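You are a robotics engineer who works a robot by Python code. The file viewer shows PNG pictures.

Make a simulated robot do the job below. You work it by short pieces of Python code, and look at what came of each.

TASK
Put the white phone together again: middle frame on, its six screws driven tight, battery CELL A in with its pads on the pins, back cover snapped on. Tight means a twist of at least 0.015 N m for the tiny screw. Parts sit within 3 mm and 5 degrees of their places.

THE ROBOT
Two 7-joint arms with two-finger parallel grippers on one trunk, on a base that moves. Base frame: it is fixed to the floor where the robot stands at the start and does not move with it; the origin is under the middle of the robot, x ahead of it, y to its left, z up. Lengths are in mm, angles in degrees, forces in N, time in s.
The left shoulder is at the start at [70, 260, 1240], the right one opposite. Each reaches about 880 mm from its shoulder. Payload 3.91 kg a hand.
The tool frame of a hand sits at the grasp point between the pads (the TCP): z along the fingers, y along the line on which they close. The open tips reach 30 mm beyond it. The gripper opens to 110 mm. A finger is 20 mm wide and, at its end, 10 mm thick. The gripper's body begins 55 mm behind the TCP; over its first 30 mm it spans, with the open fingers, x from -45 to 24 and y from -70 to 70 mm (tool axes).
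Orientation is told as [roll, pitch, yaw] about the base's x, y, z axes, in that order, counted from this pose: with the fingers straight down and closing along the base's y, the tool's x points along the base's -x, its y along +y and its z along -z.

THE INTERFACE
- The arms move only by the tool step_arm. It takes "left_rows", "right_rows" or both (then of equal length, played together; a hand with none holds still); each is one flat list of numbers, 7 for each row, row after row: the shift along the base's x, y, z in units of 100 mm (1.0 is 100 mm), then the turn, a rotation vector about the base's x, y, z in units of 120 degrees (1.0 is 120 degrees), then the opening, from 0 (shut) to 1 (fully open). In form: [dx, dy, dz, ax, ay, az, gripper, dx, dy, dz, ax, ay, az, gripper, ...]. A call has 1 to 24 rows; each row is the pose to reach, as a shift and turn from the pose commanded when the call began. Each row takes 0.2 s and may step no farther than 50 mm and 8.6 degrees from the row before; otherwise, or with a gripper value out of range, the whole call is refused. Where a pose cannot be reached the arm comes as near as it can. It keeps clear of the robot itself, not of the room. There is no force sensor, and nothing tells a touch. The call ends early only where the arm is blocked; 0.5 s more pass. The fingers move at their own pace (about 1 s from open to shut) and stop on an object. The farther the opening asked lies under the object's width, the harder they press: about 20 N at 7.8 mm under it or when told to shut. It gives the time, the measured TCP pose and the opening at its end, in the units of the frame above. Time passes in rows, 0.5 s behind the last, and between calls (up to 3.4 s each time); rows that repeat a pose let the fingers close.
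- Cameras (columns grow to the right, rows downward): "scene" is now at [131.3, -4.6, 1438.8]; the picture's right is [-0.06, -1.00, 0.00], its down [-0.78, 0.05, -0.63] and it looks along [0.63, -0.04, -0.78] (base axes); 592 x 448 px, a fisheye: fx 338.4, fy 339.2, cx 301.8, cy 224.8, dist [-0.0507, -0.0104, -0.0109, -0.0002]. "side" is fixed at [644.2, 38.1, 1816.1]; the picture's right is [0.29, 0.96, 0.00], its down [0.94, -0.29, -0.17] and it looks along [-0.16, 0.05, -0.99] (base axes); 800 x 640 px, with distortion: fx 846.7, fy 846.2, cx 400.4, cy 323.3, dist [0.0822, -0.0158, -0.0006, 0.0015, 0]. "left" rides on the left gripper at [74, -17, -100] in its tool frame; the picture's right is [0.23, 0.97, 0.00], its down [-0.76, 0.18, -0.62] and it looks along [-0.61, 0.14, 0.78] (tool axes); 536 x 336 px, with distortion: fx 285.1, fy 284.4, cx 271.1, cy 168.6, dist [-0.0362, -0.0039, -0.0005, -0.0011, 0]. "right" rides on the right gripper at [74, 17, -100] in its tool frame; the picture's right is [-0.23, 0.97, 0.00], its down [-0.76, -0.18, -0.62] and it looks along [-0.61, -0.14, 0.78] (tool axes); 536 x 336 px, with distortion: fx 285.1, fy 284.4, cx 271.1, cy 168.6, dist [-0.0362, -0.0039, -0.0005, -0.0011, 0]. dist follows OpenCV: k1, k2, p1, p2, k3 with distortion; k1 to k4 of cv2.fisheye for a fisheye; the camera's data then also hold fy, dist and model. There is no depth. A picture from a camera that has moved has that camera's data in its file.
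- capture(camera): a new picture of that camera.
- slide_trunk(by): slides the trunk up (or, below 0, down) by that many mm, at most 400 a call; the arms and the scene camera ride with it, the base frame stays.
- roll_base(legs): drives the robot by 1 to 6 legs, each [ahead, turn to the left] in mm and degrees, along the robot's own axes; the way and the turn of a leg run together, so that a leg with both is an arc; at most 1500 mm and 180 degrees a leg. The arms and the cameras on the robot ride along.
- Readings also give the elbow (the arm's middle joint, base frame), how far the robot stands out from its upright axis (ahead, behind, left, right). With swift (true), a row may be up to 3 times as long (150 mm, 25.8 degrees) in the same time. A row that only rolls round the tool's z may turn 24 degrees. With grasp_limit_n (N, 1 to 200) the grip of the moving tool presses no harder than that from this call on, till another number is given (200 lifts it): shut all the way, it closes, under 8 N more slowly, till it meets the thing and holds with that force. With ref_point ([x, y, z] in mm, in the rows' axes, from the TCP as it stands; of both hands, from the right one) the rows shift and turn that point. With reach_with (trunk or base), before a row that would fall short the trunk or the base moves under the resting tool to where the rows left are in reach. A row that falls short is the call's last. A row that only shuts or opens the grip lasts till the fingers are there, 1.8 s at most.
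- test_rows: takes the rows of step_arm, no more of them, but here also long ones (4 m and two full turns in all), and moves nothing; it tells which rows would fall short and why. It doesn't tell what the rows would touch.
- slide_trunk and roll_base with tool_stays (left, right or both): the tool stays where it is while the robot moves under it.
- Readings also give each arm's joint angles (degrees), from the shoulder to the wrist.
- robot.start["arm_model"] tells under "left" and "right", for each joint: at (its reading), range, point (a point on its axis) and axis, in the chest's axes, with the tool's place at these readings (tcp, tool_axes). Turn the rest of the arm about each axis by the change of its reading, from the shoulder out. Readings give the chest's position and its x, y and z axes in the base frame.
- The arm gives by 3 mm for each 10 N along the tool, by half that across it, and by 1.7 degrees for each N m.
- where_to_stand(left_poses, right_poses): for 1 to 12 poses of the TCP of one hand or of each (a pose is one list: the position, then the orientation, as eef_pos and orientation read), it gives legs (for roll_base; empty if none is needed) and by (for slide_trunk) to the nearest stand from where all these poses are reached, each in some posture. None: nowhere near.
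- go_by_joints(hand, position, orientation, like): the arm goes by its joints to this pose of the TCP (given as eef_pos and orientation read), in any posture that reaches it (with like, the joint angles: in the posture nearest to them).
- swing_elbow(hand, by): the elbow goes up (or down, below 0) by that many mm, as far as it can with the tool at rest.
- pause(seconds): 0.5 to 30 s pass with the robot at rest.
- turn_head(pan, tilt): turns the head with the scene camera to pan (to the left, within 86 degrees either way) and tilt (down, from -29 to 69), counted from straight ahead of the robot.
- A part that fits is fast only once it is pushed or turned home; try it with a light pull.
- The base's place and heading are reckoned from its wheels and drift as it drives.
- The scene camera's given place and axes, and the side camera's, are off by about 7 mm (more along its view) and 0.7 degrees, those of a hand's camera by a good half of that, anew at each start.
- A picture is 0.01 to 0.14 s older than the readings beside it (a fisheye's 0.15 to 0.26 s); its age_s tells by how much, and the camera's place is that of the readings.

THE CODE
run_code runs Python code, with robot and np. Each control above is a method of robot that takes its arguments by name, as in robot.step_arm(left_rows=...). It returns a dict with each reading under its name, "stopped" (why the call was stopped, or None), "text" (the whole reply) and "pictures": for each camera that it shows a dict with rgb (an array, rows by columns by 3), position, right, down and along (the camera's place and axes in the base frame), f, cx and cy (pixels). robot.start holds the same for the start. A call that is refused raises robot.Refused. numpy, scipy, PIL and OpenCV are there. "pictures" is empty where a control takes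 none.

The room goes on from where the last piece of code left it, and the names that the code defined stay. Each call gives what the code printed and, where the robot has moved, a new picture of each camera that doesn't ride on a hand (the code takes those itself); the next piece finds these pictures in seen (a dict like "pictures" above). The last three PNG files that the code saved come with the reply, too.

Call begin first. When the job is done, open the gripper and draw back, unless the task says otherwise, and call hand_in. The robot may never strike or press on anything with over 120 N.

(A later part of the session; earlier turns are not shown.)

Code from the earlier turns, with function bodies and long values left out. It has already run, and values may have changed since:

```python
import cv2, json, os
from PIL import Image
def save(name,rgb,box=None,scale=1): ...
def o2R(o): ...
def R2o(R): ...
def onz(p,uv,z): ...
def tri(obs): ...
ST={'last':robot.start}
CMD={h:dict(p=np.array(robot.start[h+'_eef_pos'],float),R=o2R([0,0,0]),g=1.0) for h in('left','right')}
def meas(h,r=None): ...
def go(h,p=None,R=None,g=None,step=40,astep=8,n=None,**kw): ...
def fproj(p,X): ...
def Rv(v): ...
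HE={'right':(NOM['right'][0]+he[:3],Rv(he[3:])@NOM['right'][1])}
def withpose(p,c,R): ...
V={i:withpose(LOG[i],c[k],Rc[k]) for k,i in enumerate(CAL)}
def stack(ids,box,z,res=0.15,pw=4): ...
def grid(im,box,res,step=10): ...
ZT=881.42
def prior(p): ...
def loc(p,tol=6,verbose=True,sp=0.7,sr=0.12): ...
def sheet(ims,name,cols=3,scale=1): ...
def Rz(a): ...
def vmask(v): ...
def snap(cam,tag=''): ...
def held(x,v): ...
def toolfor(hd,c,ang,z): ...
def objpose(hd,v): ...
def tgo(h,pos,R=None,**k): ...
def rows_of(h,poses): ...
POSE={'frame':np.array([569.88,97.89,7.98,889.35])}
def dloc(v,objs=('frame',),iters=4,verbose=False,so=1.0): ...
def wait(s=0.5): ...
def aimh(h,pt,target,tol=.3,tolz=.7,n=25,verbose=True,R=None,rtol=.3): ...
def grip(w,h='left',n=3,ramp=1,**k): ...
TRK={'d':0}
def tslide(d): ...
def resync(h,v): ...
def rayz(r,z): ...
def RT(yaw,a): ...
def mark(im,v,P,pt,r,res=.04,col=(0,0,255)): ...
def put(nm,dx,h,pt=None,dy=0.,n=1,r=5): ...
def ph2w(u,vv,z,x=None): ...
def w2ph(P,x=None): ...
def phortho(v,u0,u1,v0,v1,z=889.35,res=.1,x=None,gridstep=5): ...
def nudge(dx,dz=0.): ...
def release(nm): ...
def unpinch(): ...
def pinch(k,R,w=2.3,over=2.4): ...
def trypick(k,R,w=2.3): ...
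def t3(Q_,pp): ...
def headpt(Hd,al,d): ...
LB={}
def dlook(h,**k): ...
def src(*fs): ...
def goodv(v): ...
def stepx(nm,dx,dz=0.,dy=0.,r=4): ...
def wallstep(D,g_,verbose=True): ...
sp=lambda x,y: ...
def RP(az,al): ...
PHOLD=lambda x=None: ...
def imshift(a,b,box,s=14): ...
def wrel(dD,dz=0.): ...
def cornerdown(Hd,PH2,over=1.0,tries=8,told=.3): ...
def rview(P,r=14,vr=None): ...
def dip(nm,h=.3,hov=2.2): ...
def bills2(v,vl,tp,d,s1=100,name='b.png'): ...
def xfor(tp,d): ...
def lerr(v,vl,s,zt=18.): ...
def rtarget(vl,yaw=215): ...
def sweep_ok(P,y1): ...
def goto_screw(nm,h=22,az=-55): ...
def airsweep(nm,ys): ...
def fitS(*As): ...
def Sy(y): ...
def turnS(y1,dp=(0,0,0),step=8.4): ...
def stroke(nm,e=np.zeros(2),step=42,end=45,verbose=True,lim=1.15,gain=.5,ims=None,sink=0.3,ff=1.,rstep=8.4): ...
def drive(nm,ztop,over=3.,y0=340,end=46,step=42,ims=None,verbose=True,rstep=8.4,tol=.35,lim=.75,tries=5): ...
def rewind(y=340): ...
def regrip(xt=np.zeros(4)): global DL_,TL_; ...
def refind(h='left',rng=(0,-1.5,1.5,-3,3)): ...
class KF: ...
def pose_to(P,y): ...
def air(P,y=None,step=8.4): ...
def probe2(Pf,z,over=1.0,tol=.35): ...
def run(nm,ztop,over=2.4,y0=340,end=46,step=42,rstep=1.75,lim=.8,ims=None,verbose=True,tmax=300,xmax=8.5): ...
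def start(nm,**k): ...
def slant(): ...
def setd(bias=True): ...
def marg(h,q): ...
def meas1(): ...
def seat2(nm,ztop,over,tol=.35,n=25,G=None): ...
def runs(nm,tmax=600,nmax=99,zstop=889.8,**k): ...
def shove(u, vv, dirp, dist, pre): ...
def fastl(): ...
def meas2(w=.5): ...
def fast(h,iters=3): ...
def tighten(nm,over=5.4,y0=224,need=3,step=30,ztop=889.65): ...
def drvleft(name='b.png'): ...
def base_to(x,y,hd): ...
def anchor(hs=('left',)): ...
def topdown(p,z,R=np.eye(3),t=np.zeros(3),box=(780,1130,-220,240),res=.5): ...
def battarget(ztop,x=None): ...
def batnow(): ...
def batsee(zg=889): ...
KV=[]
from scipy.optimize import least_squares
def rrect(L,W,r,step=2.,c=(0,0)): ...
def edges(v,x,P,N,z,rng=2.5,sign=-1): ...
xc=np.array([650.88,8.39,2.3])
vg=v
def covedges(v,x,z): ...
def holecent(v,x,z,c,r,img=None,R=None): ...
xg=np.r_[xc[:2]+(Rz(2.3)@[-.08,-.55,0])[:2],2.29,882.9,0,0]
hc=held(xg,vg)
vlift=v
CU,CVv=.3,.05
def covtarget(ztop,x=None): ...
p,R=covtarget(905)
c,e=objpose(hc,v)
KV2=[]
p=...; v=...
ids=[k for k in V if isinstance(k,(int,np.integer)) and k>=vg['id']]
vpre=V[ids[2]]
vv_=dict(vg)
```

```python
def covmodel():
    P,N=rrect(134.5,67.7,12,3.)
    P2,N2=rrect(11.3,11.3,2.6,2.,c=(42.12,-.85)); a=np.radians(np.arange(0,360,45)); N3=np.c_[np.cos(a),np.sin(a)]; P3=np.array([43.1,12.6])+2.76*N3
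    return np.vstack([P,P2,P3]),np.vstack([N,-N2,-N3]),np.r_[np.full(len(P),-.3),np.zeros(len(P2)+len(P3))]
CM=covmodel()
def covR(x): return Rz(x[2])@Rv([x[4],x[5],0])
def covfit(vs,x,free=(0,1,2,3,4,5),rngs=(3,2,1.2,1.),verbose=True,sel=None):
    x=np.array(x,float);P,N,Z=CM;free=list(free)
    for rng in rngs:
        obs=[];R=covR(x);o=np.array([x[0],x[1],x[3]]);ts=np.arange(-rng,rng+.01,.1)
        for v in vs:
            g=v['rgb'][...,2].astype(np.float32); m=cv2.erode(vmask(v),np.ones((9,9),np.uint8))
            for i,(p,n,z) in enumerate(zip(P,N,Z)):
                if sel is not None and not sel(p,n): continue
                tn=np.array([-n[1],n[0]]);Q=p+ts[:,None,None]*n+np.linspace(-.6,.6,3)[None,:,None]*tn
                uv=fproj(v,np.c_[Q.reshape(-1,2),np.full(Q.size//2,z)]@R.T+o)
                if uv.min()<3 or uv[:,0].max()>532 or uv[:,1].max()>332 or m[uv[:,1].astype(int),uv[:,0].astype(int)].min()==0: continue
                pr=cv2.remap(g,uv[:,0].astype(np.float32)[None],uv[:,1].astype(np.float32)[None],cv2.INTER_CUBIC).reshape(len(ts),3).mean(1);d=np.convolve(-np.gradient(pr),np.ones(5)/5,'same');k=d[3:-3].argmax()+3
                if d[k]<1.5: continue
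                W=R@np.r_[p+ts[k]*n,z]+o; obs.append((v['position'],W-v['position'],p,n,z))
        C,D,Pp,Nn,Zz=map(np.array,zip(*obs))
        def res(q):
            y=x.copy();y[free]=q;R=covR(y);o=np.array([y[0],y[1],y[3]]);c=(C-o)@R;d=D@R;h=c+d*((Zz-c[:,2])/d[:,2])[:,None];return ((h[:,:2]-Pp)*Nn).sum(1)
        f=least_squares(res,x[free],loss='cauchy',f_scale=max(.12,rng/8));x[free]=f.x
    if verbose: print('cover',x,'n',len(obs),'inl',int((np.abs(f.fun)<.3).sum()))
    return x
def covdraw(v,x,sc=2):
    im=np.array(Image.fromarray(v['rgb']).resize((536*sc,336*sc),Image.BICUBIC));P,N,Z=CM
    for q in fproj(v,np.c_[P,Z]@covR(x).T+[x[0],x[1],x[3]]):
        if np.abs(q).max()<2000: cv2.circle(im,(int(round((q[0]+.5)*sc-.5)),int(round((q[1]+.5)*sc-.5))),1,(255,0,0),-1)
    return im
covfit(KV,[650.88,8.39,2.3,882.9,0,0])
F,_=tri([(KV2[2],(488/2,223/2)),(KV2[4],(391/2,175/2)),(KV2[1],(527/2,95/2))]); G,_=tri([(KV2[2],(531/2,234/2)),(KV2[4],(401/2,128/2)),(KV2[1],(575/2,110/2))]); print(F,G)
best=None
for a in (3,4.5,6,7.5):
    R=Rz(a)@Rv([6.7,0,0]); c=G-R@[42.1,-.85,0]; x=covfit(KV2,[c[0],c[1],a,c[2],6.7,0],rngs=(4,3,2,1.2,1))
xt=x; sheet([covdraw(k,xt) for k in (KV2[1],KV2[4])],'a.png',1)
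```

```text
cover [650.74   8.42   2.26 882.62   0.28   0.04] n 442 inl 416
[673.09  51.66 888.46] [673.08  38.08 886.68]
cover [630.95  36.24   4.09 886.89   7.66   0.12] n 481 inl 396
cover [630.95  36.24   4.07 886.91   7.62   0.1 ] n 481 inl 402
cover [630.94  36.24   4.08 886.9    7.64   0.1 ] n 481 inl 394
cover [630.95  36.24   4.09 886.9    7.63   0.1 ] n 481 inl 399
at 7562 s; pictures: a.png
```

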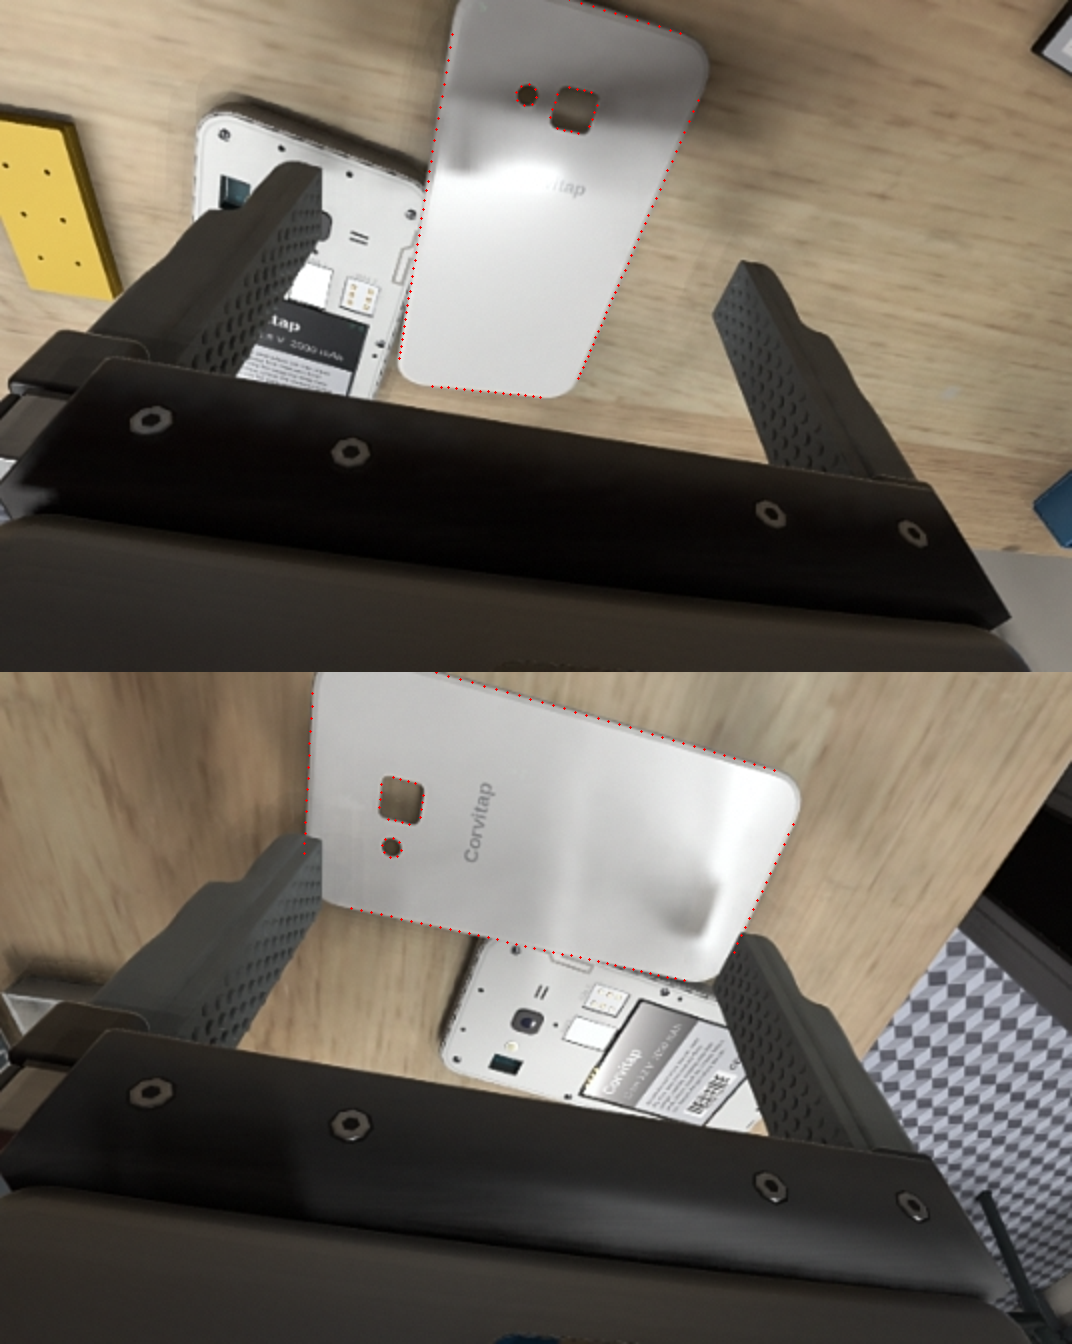

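```python
POSE['frame']=KV2[0]['obj']['frame'].copy()
c=xt[:2]+(Rz(xt[2])@[30,0,0])[:2]; Rc=o2R([0,0,180+xt[2]])
tgo('left',(640,45,940),[0,0,140],g=77/110); tgo('left',(c[0],c[1],930),Rc)
v,t=aimh('left',[0,0,28.95],[c[0],c[1],896],R=Rc,tol=.6,tolz=1,n=8,rtol=.25)
v,t=aimh('left',[0,0,28.95],[c[0],c[1],884],R=Rc,tol=.5,tolz=.7,n=8,rtol=.25)
tslide(-(t[2]-881.45)); wait(.6); v=dlook('left'); print(v['p']+v['R']@[0,0,28.95],v['cnt'],v['obj'])
covfit([v],xt,free=(0,1,2))
print(grip(0,'left',n=10,grasp_limit_n=3)); wait(.5); v=dlook('left'); print(v['p']+v['R']@[0,0,28.95],v['cnt'],v['obj']); x=covfit([v],xt)
save('a.png',covdraw(v,x))
```

```text
aim left 1 [660.84  38.44 895.44] err [ 0.03 -0.06  0.56] [-0.19 -0.1  -0.09]
aim left 2 [661.09  37.96 884.17] err [-0.22  0.42 -0.17] [-0.2  -0.1  -0.09]
[661.16  38.51 881.79] [81, 3] {'frame': array([574.19, 103.68,  -3.21, 889.35])}
cover [631.04  36.28   3.93 886.9    7.63   0.1 ] n 64 inl 50
67.5
[661.06  37.71 882.42] [87, 4] {'frame': array([574.19, 103.4 ,  -3.07, 889.35])}
cover [631.77  35.63   3.23 889.71   9.38   0.92] n 50 inl 43
at 7576 s; pictures: scene, side, a.png
```

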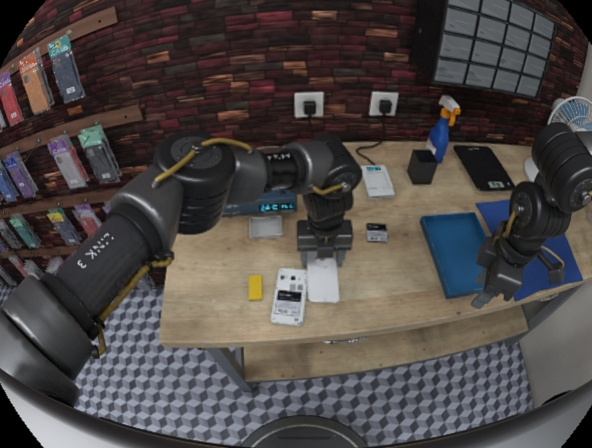

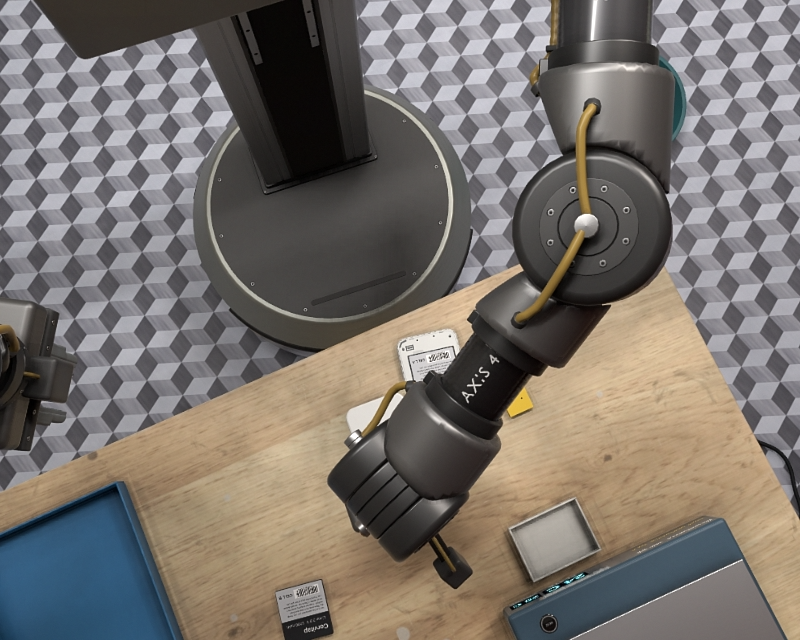

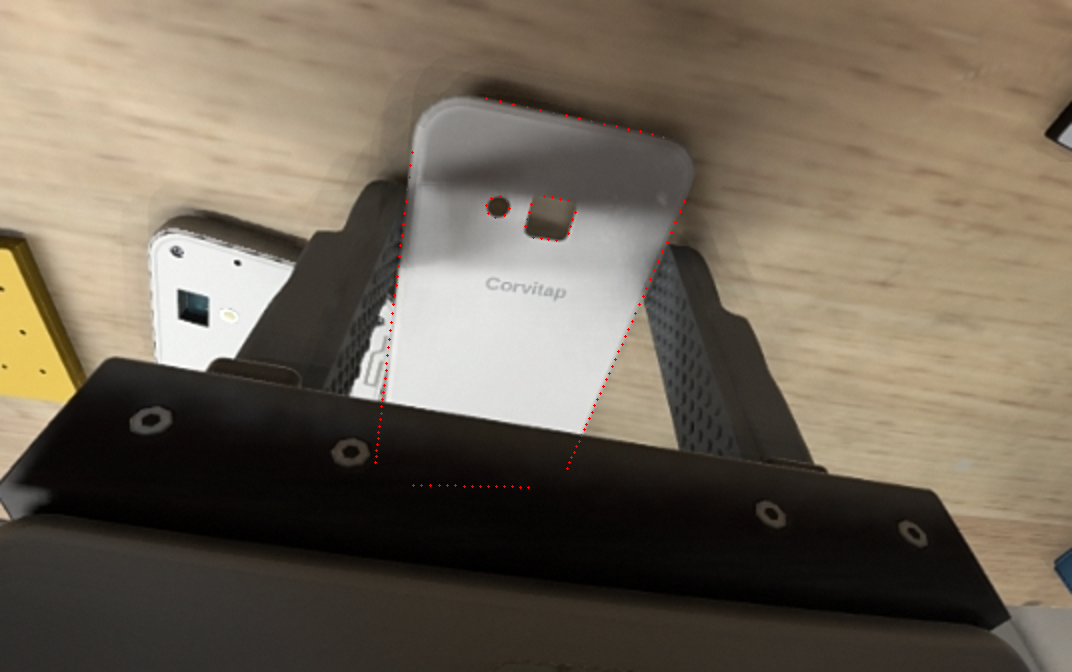

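```python
go('left',CMD['left']['p']+[0,-25,0],step=2); wait(.6)
v=dlook('left'); print(v['p']+v['R']@[0,0,28.95],v['cnt'],v['obj'],ST['last']['left_width'])
x=covfit([v],xt+[0,-25.5,0,0,0,0],free=(0,1,2,4),rngs=(4,3,2,1.2,1))
save('a.png',covdraw(v,x))
```

```text
[661.81  14.06 883.05] [75, 12] {'frame': array([574.26, 103.58,  -3.14, 889.35])} 61.5
cover [632.12   8.68   3.75 886.9    6.87   0.1 ] n 43 inl 38
at 7579 s; pictures: scene, side, a.png
```

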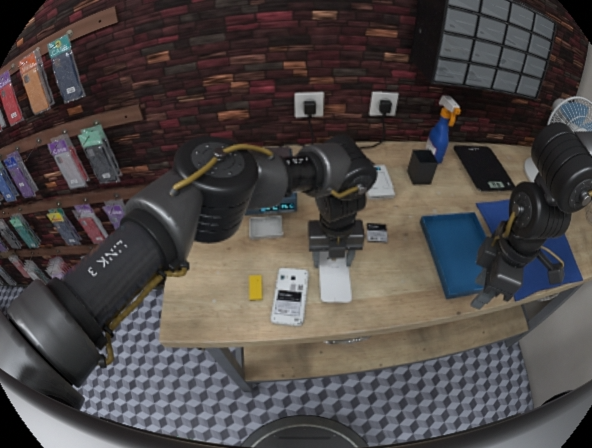

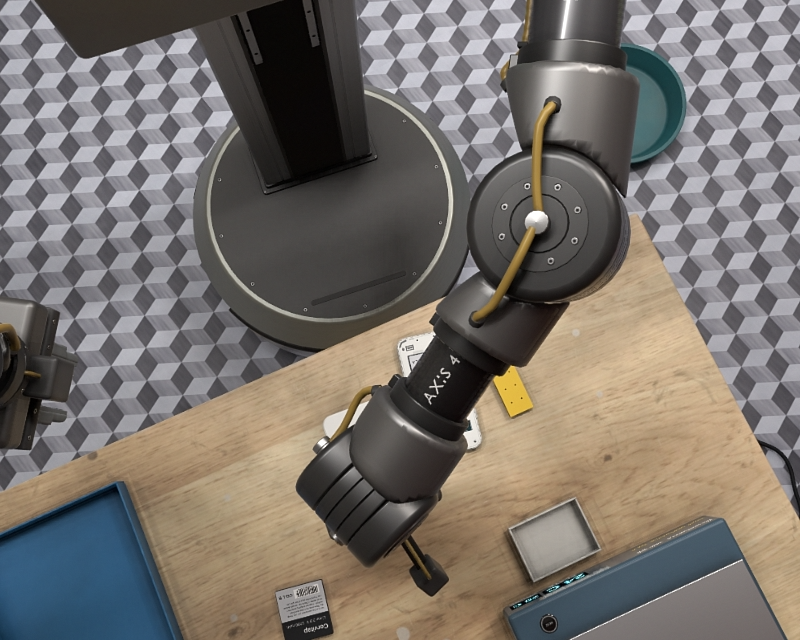

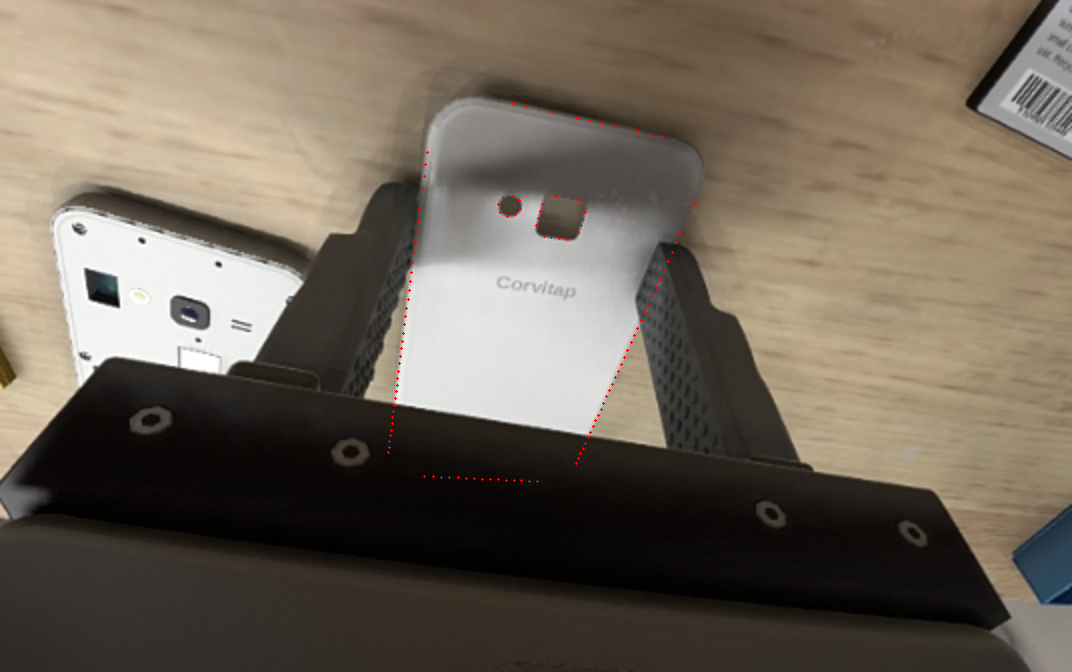

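```python
CMD['left']['g']=61.5/110
print(grip(76,'left',n=2,ramp=8,grasp_limit_n=3)); wait(.5)
tslide(-TRK['d']); go('left',CMD['left']['p']+[0,0,25],step=8); grip(100,'left',n=2); wait(.5)
v=dlook('left'); KV3=[v]
for p in [(630,8,940),(560,0,945)]:
    tgo('left',p); wait(.8); v=dlook('left'); KV3.append(v)
xf=covfit(KV3[:2],[632,7.5,3.75,882.6,0,0],free=(0,1,2),rngs=(6,4,3,2,1.2,1)); xf=covfit(KV3[:2],xf)
save('a.png',covdraw(KV3[1],xf)); box=(470,720,-90,150); save('b.png',grid(stack(KV3,box,ZT,res=.3),box,.3,20))
```

```text
76.2
cover [632.08   2.5    3.84 882.6    0.     0.  ] n 217 inl 197
cover [632.19   2.5    3.84 882.84   0.35  -0.05] n 217 inl 201
at 7592 s; pictures: scene, side, a.png, b.png
```

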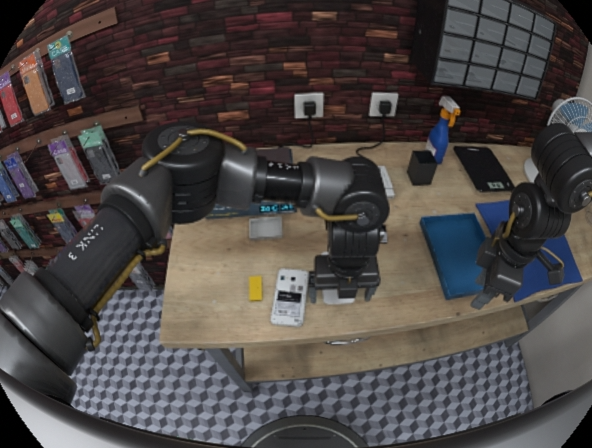

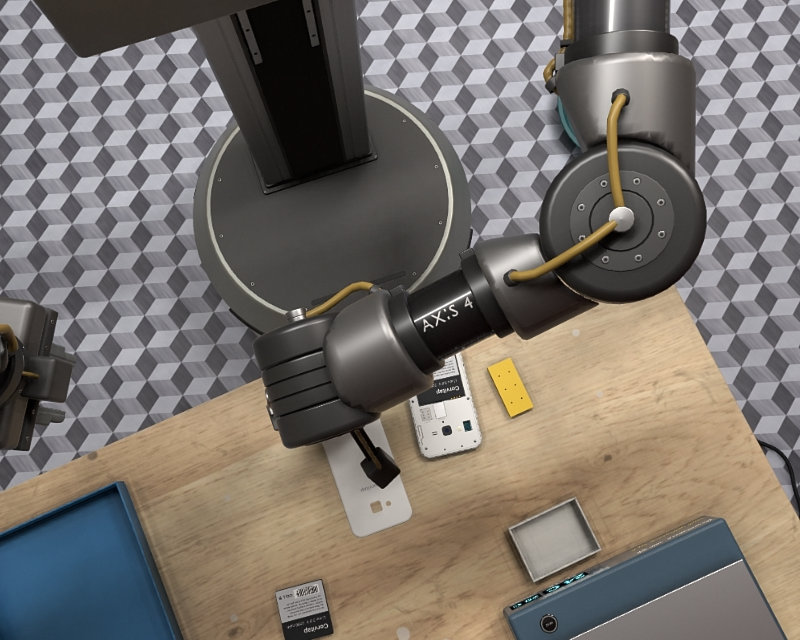

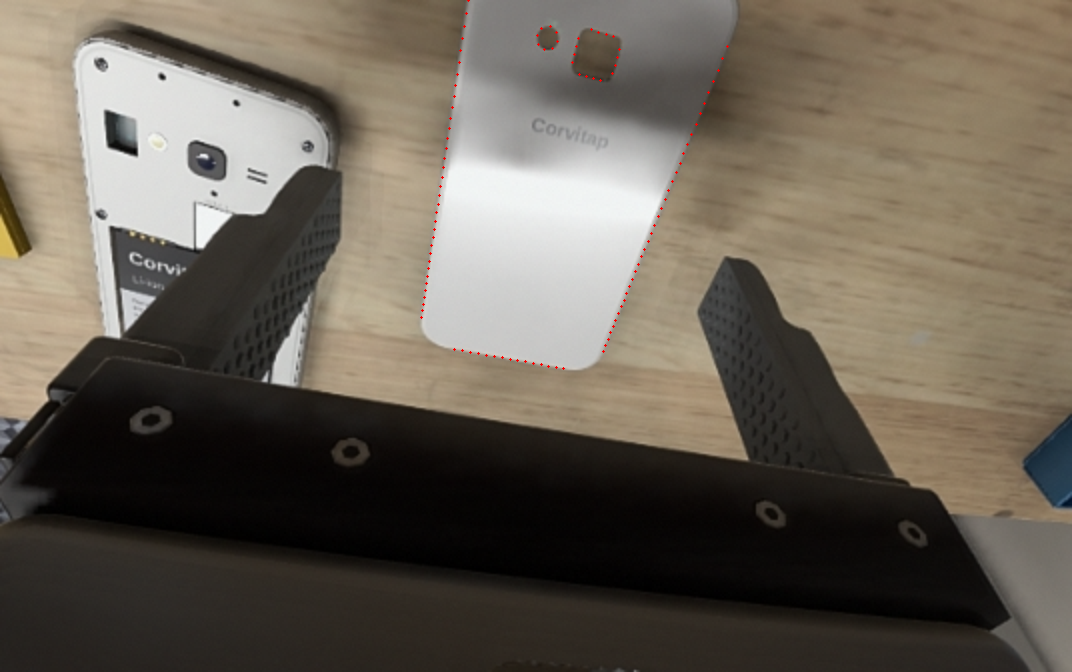

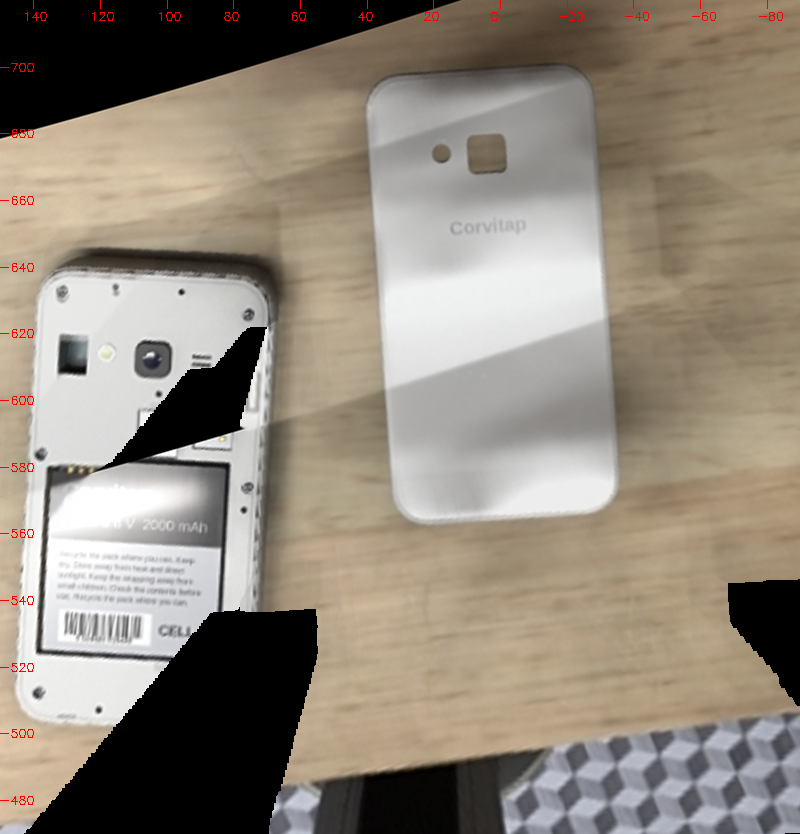

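```python
xf=np.array([632.1,2.5,3.84,882.65,0,0]); Rc=o2R([0,0,180+xf[2]])
c=xf[:2]+(Rz(xf[2])@[20,0,0])[:2]
tgo('left',(c[0],c[1],925),Rc,g=30/110); grip(30,'left',n=3,grasp_limit_n=200)
v,t=aimh('left',[0,0,28.95],[c[0],c[1],885.5],R=Rc,tol=.8,tolz=.8,n=8,rtol=.25)
go('left',CMD['left']['p']+[0,0,-(t[2]-881.6)],step=1.5); wait(.6); v=dlook('left'); print(v['p']+v['R']@[0,0,28.95],v['cnt'])
xe=np.array([516.5,-2,8.3]); ce=xe[:2]+(Rz(xe[2])@[20,0,0])[:2]; p0=CMD['left']['p'].copy(); R0=CMD['left']['R'].copy()
for f in (.33,.66):
    go('left',p0+np.r_[(ce-c)*f,0],Rz((xe[2]-xf[2])*f)@R0,step=5); wait(.5); v=dlook('left'); t=v['p']+v['R']@[0,0,28.95]; a=R2o(v['R'])[2]+180; cc=t[:2]-(Rz(a)@[20,0,0])[:2]; print(t,v['cnt'],cc,a)
    x=covfit([v],[cc[0],cc[1],a,882.65,0,0],free=(0,1,2),rngs=(5,3,2,1.2,1))
save('a.png',covdraw(v,x))
```

```text
aim left 1 [652.33   4.25 885.91] err [-0.27 -0.41 -0.41] [ 0.05  0.02 -0.03]
[651.46   3.88 883.06] [73, 22]
Traceback (most recent call last):
  File "code336", line 8, in <module>
    go('left',p0+np.r_[(ce-c)*f,0],Rz((xe[2]-xf[2])*f)@R0,step=5); wait(.5); v=dlook('left'); t=v['p']+v['R']@[0,0,28.95]; a=R2o(v['R'])[2]+180; cc=t[:2]-(Rz(a)@[20,0,0])[:2]; print(t,v['cnt'],cc,a)
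                                                                               ~~~~~^^^^^^^^
  File "code191", line 18, in dlook
    if not goodv(best): raise RuntimeError('no fix %s'%(best['cnt'] if best else None))
                        ^^^^^^^^^^^^^^^^^^^^^^^^^^^^^^^^^^^^^^^^^^^^^^^^^^^^^^^^^^^^^^^
RuntimeError: no fix None
at 7601 s; pictures: scene, side
```

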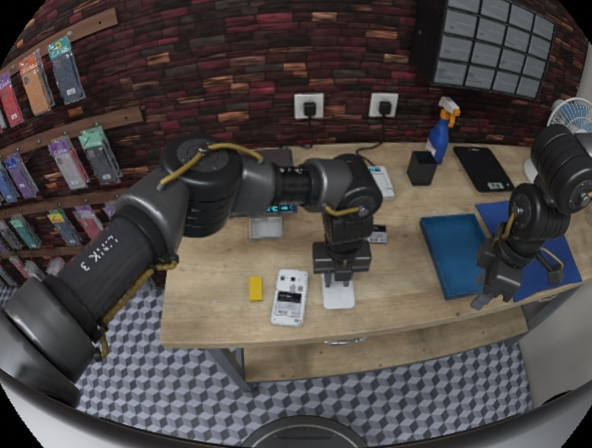

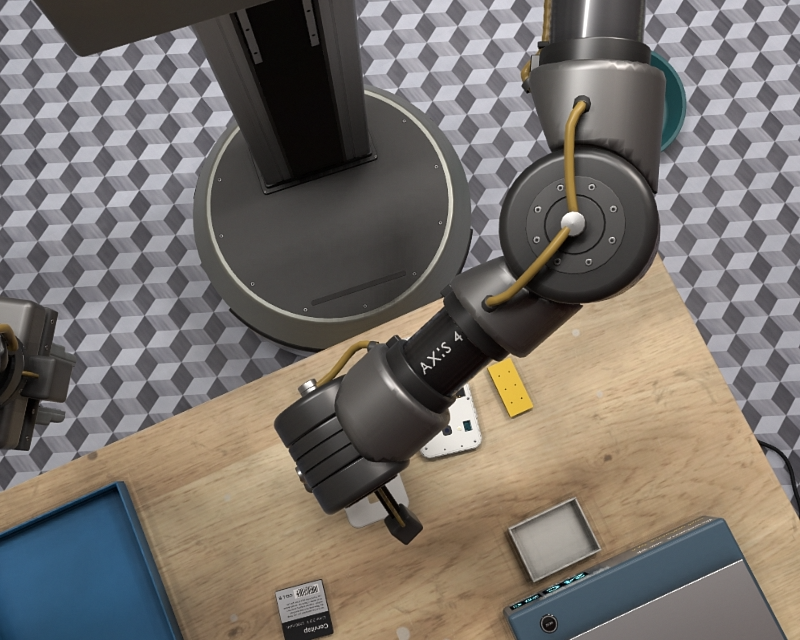

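```python
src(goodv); p=snap('left'); vr=prior(p)[2]; print(vr['p'],R2o(vr['R']),CMD['left']['p'],LB['left'][0]); v0=loc(p)
import traceback
try: o=dloc(v0,verbose=True)
except Exception: traceback.print_exc()
save('a.png',p['rgb'],None,2)
```

```text
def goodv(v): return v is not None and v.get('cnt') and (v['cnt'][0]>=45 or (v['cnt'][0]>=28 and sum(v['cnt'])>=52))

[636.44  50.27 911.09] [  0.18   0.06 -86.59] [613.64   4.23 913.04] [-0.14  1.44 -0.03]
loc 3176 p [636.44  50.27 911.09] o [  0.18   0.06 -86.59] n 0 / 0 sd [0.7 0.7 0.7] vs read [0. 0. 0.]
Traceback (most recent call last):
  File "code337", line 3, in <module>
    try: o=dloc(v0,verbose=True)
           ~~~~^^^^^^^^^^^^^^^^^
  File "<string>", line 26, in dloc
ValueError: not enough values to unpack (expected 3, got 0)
at 7601 s; pictures: a.png
```

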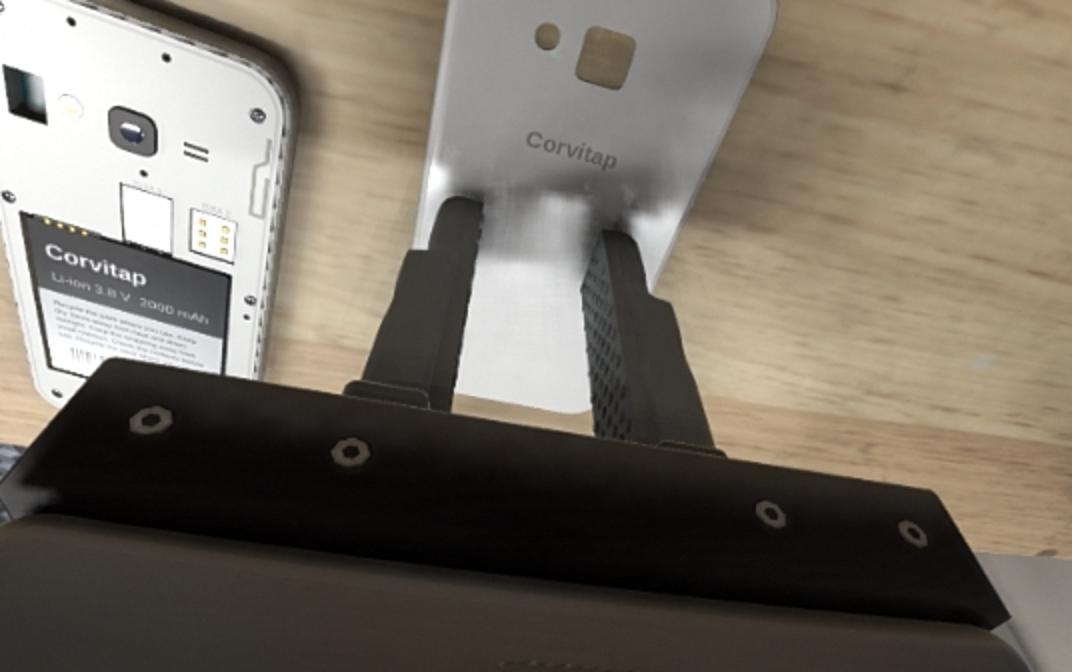

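```python
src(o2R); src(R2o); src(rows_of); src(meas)
Rdrag0=R0.copy(); pdrag0=p0.copy(); R0=np.diag([-1.,1,-1])
print(o2R([0,0,0])); v=dlook('left'); t=v['p']+v['R']@[0,0,28.95]; a=R2o(v['R'])[2]+180; print(t,a,v['cnt'],R2o(CMD['left']['R']))
G_=onz(v,(605/2,58/2),882.65); cc=G_[:2]-(Rz(a)@[42.1,-.85,0])[:2]
x=covfit([v],[cc[0],cc[1],a,882.65,0,0],free=(0,1,2),rngs=(5,3,2,1.2,1))
import types
names=set()
def _n(co):
    names.update(co.co_names)
    for k in co.co_consts:
        if isinstance(k,types.CodeType): _n(k)
for k,f in list(globals().items()):
    if isinstance(f,types.FunctionType) and f.__globals__ is globals(): _n(f.__code__)
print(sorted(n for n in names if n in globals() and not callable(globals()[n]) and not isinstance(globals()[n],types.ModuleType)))
```

```text
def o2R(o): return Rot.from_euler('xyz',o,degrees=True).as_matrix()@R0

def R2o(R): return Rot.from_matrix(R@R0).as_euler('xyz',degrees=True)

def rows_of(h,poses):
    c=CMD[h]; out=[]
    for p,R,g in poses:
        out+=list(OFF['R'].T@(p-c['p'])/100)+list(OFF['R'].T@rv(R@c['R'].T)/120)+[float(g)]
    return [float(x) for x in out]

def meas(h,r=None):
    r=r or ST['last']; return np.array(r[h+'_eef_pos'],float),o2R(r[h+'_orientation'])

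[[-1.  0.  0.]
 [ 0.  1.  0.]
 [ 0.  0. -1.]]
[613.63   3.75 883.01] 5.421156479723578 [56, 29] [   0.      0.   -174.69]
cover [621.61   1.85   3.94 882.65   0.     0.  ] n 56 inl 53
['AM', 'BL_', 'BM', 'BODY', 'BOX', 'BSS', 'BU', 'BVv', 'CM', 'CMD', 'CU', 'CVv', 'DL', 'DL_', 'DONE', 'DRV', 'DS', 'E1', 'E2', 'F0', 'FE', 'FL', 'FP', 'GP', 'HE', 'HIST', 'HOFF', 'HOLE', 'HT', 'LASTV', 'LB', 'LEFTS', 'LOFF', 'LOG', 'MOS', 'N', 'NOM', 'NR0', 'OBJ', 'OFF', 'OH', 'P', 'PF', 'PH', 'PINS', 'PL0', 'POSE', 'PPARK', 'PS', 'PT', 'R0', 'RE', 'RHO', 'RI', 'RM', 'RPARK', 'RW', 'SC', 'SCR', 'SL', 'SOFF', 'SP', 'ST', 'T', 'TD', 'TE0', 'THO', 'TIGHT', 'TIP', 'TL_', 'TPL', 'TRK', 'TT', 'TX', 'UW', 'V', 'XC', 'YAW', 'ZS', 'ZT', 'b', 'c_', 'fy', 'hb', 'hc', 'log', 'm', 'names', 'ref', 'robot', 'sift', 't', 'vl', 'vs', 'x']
at 7601 s; pictures: none, as the robot has not moved
```

```python
def tipof(v): return v['p']+v['R']@[0,0,28.95]
xk=x.copy()
go('left',CMD['left']['p']+[0,0,6]); c=xk[:2]+(Rz(xk[2])@[20,0,0])[:2]; go('left',np.r_[c,CMD['left']['p'][2]],o2R([0,0,180+xk[2]]),step=10)
v,t=aimh('left',[0,0,28.95],[c[0],c[1],885.5],tol=1,tolz=.8,n=8); print('cmd-true',CMD['left']['p']-v['p'])
go('left',CMD['left']['p']+[0,0,-(t[2]-880.3)],step=1.5); wait(.6); v=dlook('left'); print(tipof(v))
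go('left',CMD['left']['p']+[-15,-1,0],step=3); wait(.5); v=dlook('left'); print(tipof(v),v['cnt'])
best=[]
for d in (0,-5,-10,-15): x=covfit([v],xk+[d,0,0,0,0,0],free=(0,1,2),rngs=(3,2,1.2,1))
save('a.png',covdraw(v,x))
```

```text
aim left 2 [641.68   3.25 885.09] err [-0.12 -0.02  0.41] [0. 0. 0.]
cmd-true [0.36 0.08 0.6 ]
[642.16   2.89 882.89]
[629.14   2.26 882.88] [61, 28]
cover [724.25   8.27   2.77 882.65   0.     0.  ] n 6 inl 4
cover [536.57  80.69  17.92 882.65   0.     0.  ] n 6 inl 5
cover [609.38   1.01   4.21 882.65   0.     0.  ] n 56 inl 49
cover [609.37   1.02   4.2  882.65   0.     0.  ] n 56 inl 49
at 7609 s; pictures: scene, side, a.png
```

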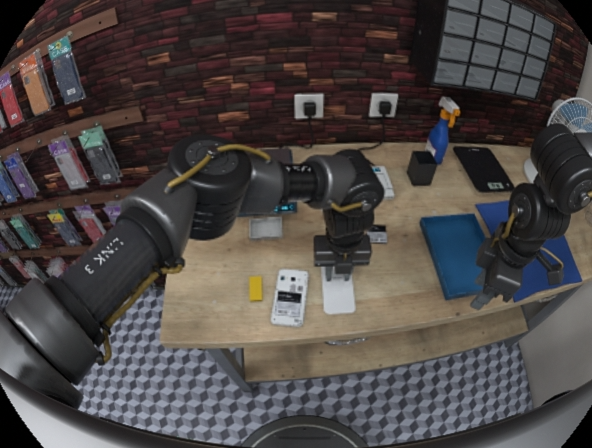

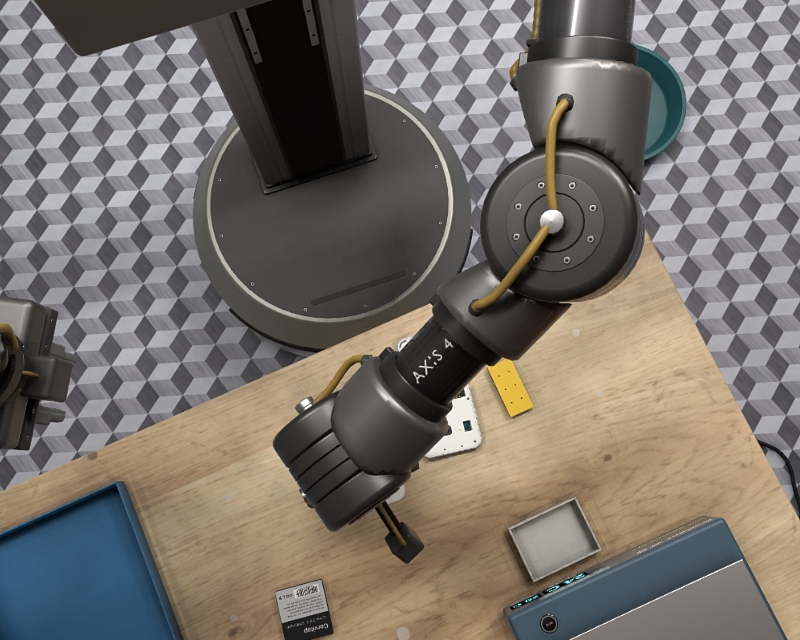

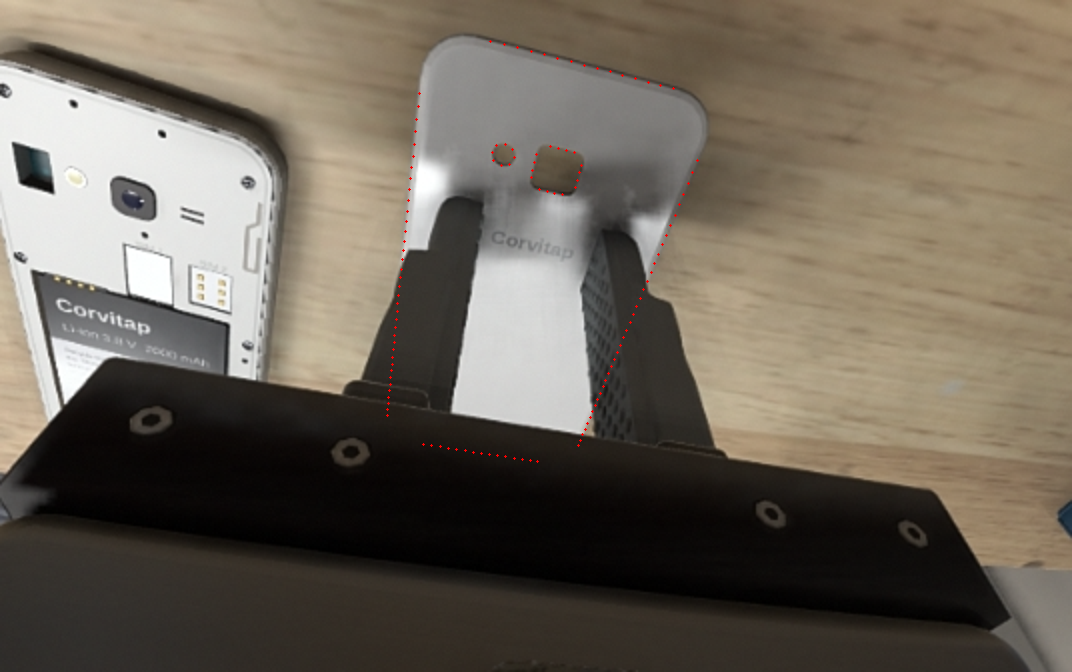

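```python
def slook(h='left'):
    try: return dlook(h)
    except RuntimeError as e:
        p=snap(h);tp,tR,_=prior(p);t_,Rh=HE[h];R=LB[h][1]@tR;P_=tp+LB[h][0];v=withpose(p,P_+R@t_,R@Rh)
        try:
            o=dloc(v); o=dloc(o); print('weak fix',o['cnt'],o['p']-v['p'])
            if sum(o['cnt'])>=15: return o
        except Exception: pass
        v['cnt']=[0,0]; return v
xk=x.copy(); hd_=held(xk,v)
for i in range(6):
    d=xe[:2]-xk[:2]; L_=np.linalg.norm(d)
    if L_<2.5: break
    f=min(1,20/L_); da=(xe[2]-xk[2])*f
    go('left',CMD['left']['p']+np.r_[d*f+(Rz(xk[2]+da)@[20,0,0]-Rz(xk[2])@[20,0,0])[:2],-.15],Rz(da)@CMD['left']['R'],step=3); wait(.5); v=slook()
    c,e=objpose(hd_,v); x=covfit([v],[c[0],c[1],e[2],882.65,0,0],free=(0,1,2),rngs=(4,2,1.2,1)); print('  tip',tipof(v),v['cnt'],'slip',x[:2]-c[:2])
    xk=x.copy(); hd_=held(xk,v)
    if np.linalg.norm(x[:2]-c[:2])>3: break
save('a.png',covdraw(v,x))
```

```text
cover [589.63  -1.31   5.06 882.65   0.     0.  ] n 58 inl 52
  tip [608.34   0.28 882.8 ] [56, 25] slip [ 1.04 -0.04]
cover [570.08   0.22   5.59 882.65   0.     0.  ] n 58 inl 52
  tip [587.73   2.05 882.62] [52, 16] slip [ 1.03 -0.01]
cover [551.92  -1.56   6.59 882.65   0.     0.  ] n 60 inl 58
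  tip [568.11   0.65 882.6 ] [50, 17] slip [ 1.42 -0.07]
cover [532.2   -1.72   7.55 882.65   0.     0.  ] n 60 inl 58
  tip [548.05   0.81 882.63] [52, 10] slip [ 0.31 -0.04]
cover [516.55  -2.52   8.45 882.65   0.     0.  ] n 60 inl 57
  tip [532.28   0.24 882.62] [52, 8] slip [0.07 0.03]
at 7620 s; pictures: scene, side, a.png
```

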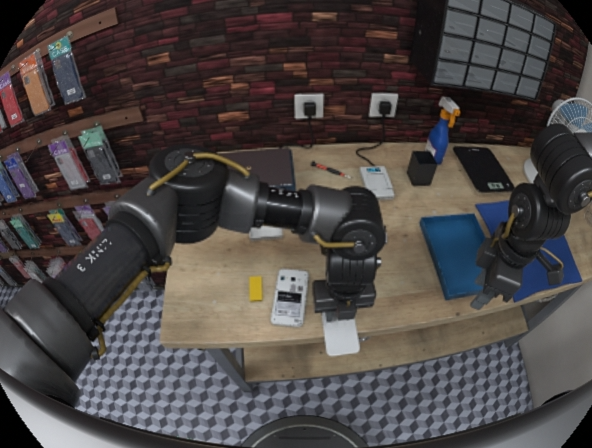

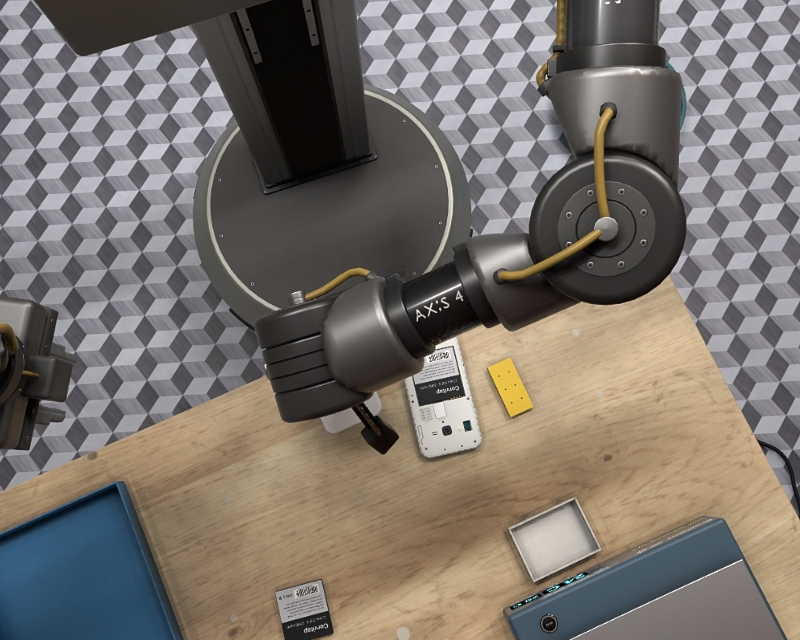

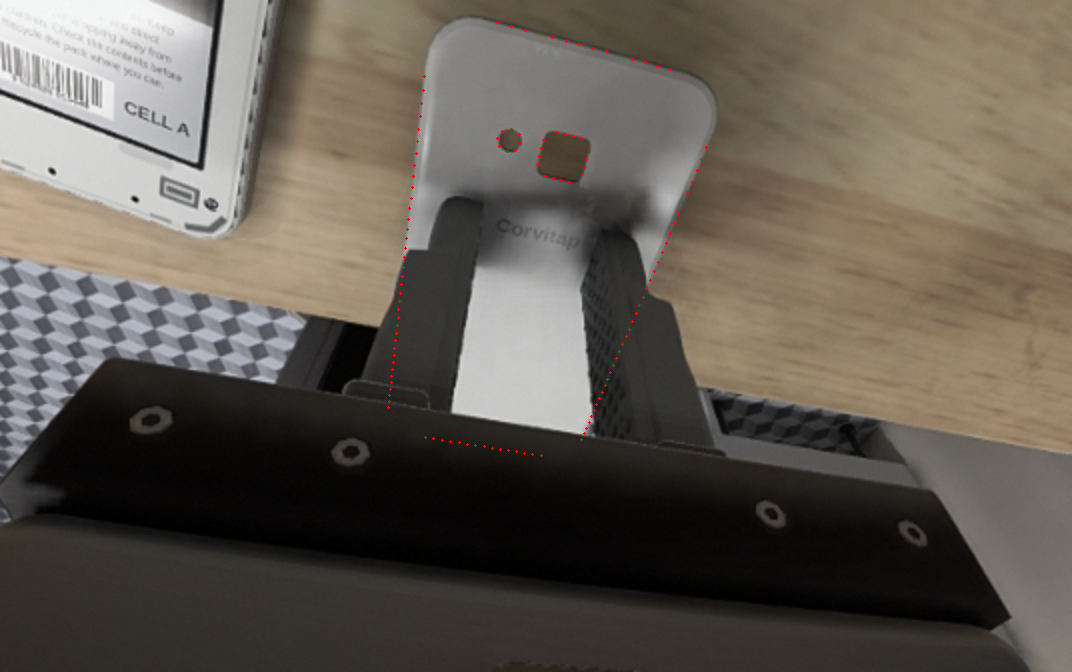

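```python
go('left',CMD['left']['p']+[0,0,14],step=2); grip(80,'left',n=4); wait(.5); v=slook(); print(tipof(v),v['cnt'])
xk=covfit([v],xk,free=(0,1,2)); KV4=[v]
Rc=o2R([0,0,180+xk[2]]); c=xk[:2]+(Rz(xk[2])@[-36,0,0])[:2]
resync('left',v); go('left',np.r_[(c+v['p'][:2])/2,922],Rc,step=10); wait(.8); v=slook(); print(tipof(v),v['cnt']); KV4.append(v)
xk=covfit(KV4,xk,free=(0,1,2))
go('left',np.r_[c,918],Rc,step=10); wait(.8); v=slook(); print(tipof(v),v['cnt'],R2o(v['R'])); x=covfit([v],xk,free=(0,1,2))
save('a.png',covdraw(v,x)); box=(440,600,-80,90); save('b.png',grid(stack(KV4+[v],box,ZT,res=.2),box,.2,10))
```

```text
weak fix [39, 9] [ 0.21 -0.03 -1.05]
[533.09   0.14 892.59] [39, 9]
cover [515.2   -1.84   8.15 882.65   0.     0.  ] n 105 inl 97
weak fix [38, 5] [ 0.22 -0.33 -1.07]
[505.11  -1.73 892.78] [38, 5]
cover [515.21  -1.85   8.24 882.65   0.     0.  ] n 206 inl 188
weak fix [27, 0] [ 0.38  0.37 -0.54]
[477.73  -6.51 888.21] [27, 0] [   0.26   -0.11 -171.84]
cover [514.95  -1.86   8.17 882.65   0.     0.  ] n 61 inl 48
at 7627 s; pictures: scene, side, a.png, b.png
```

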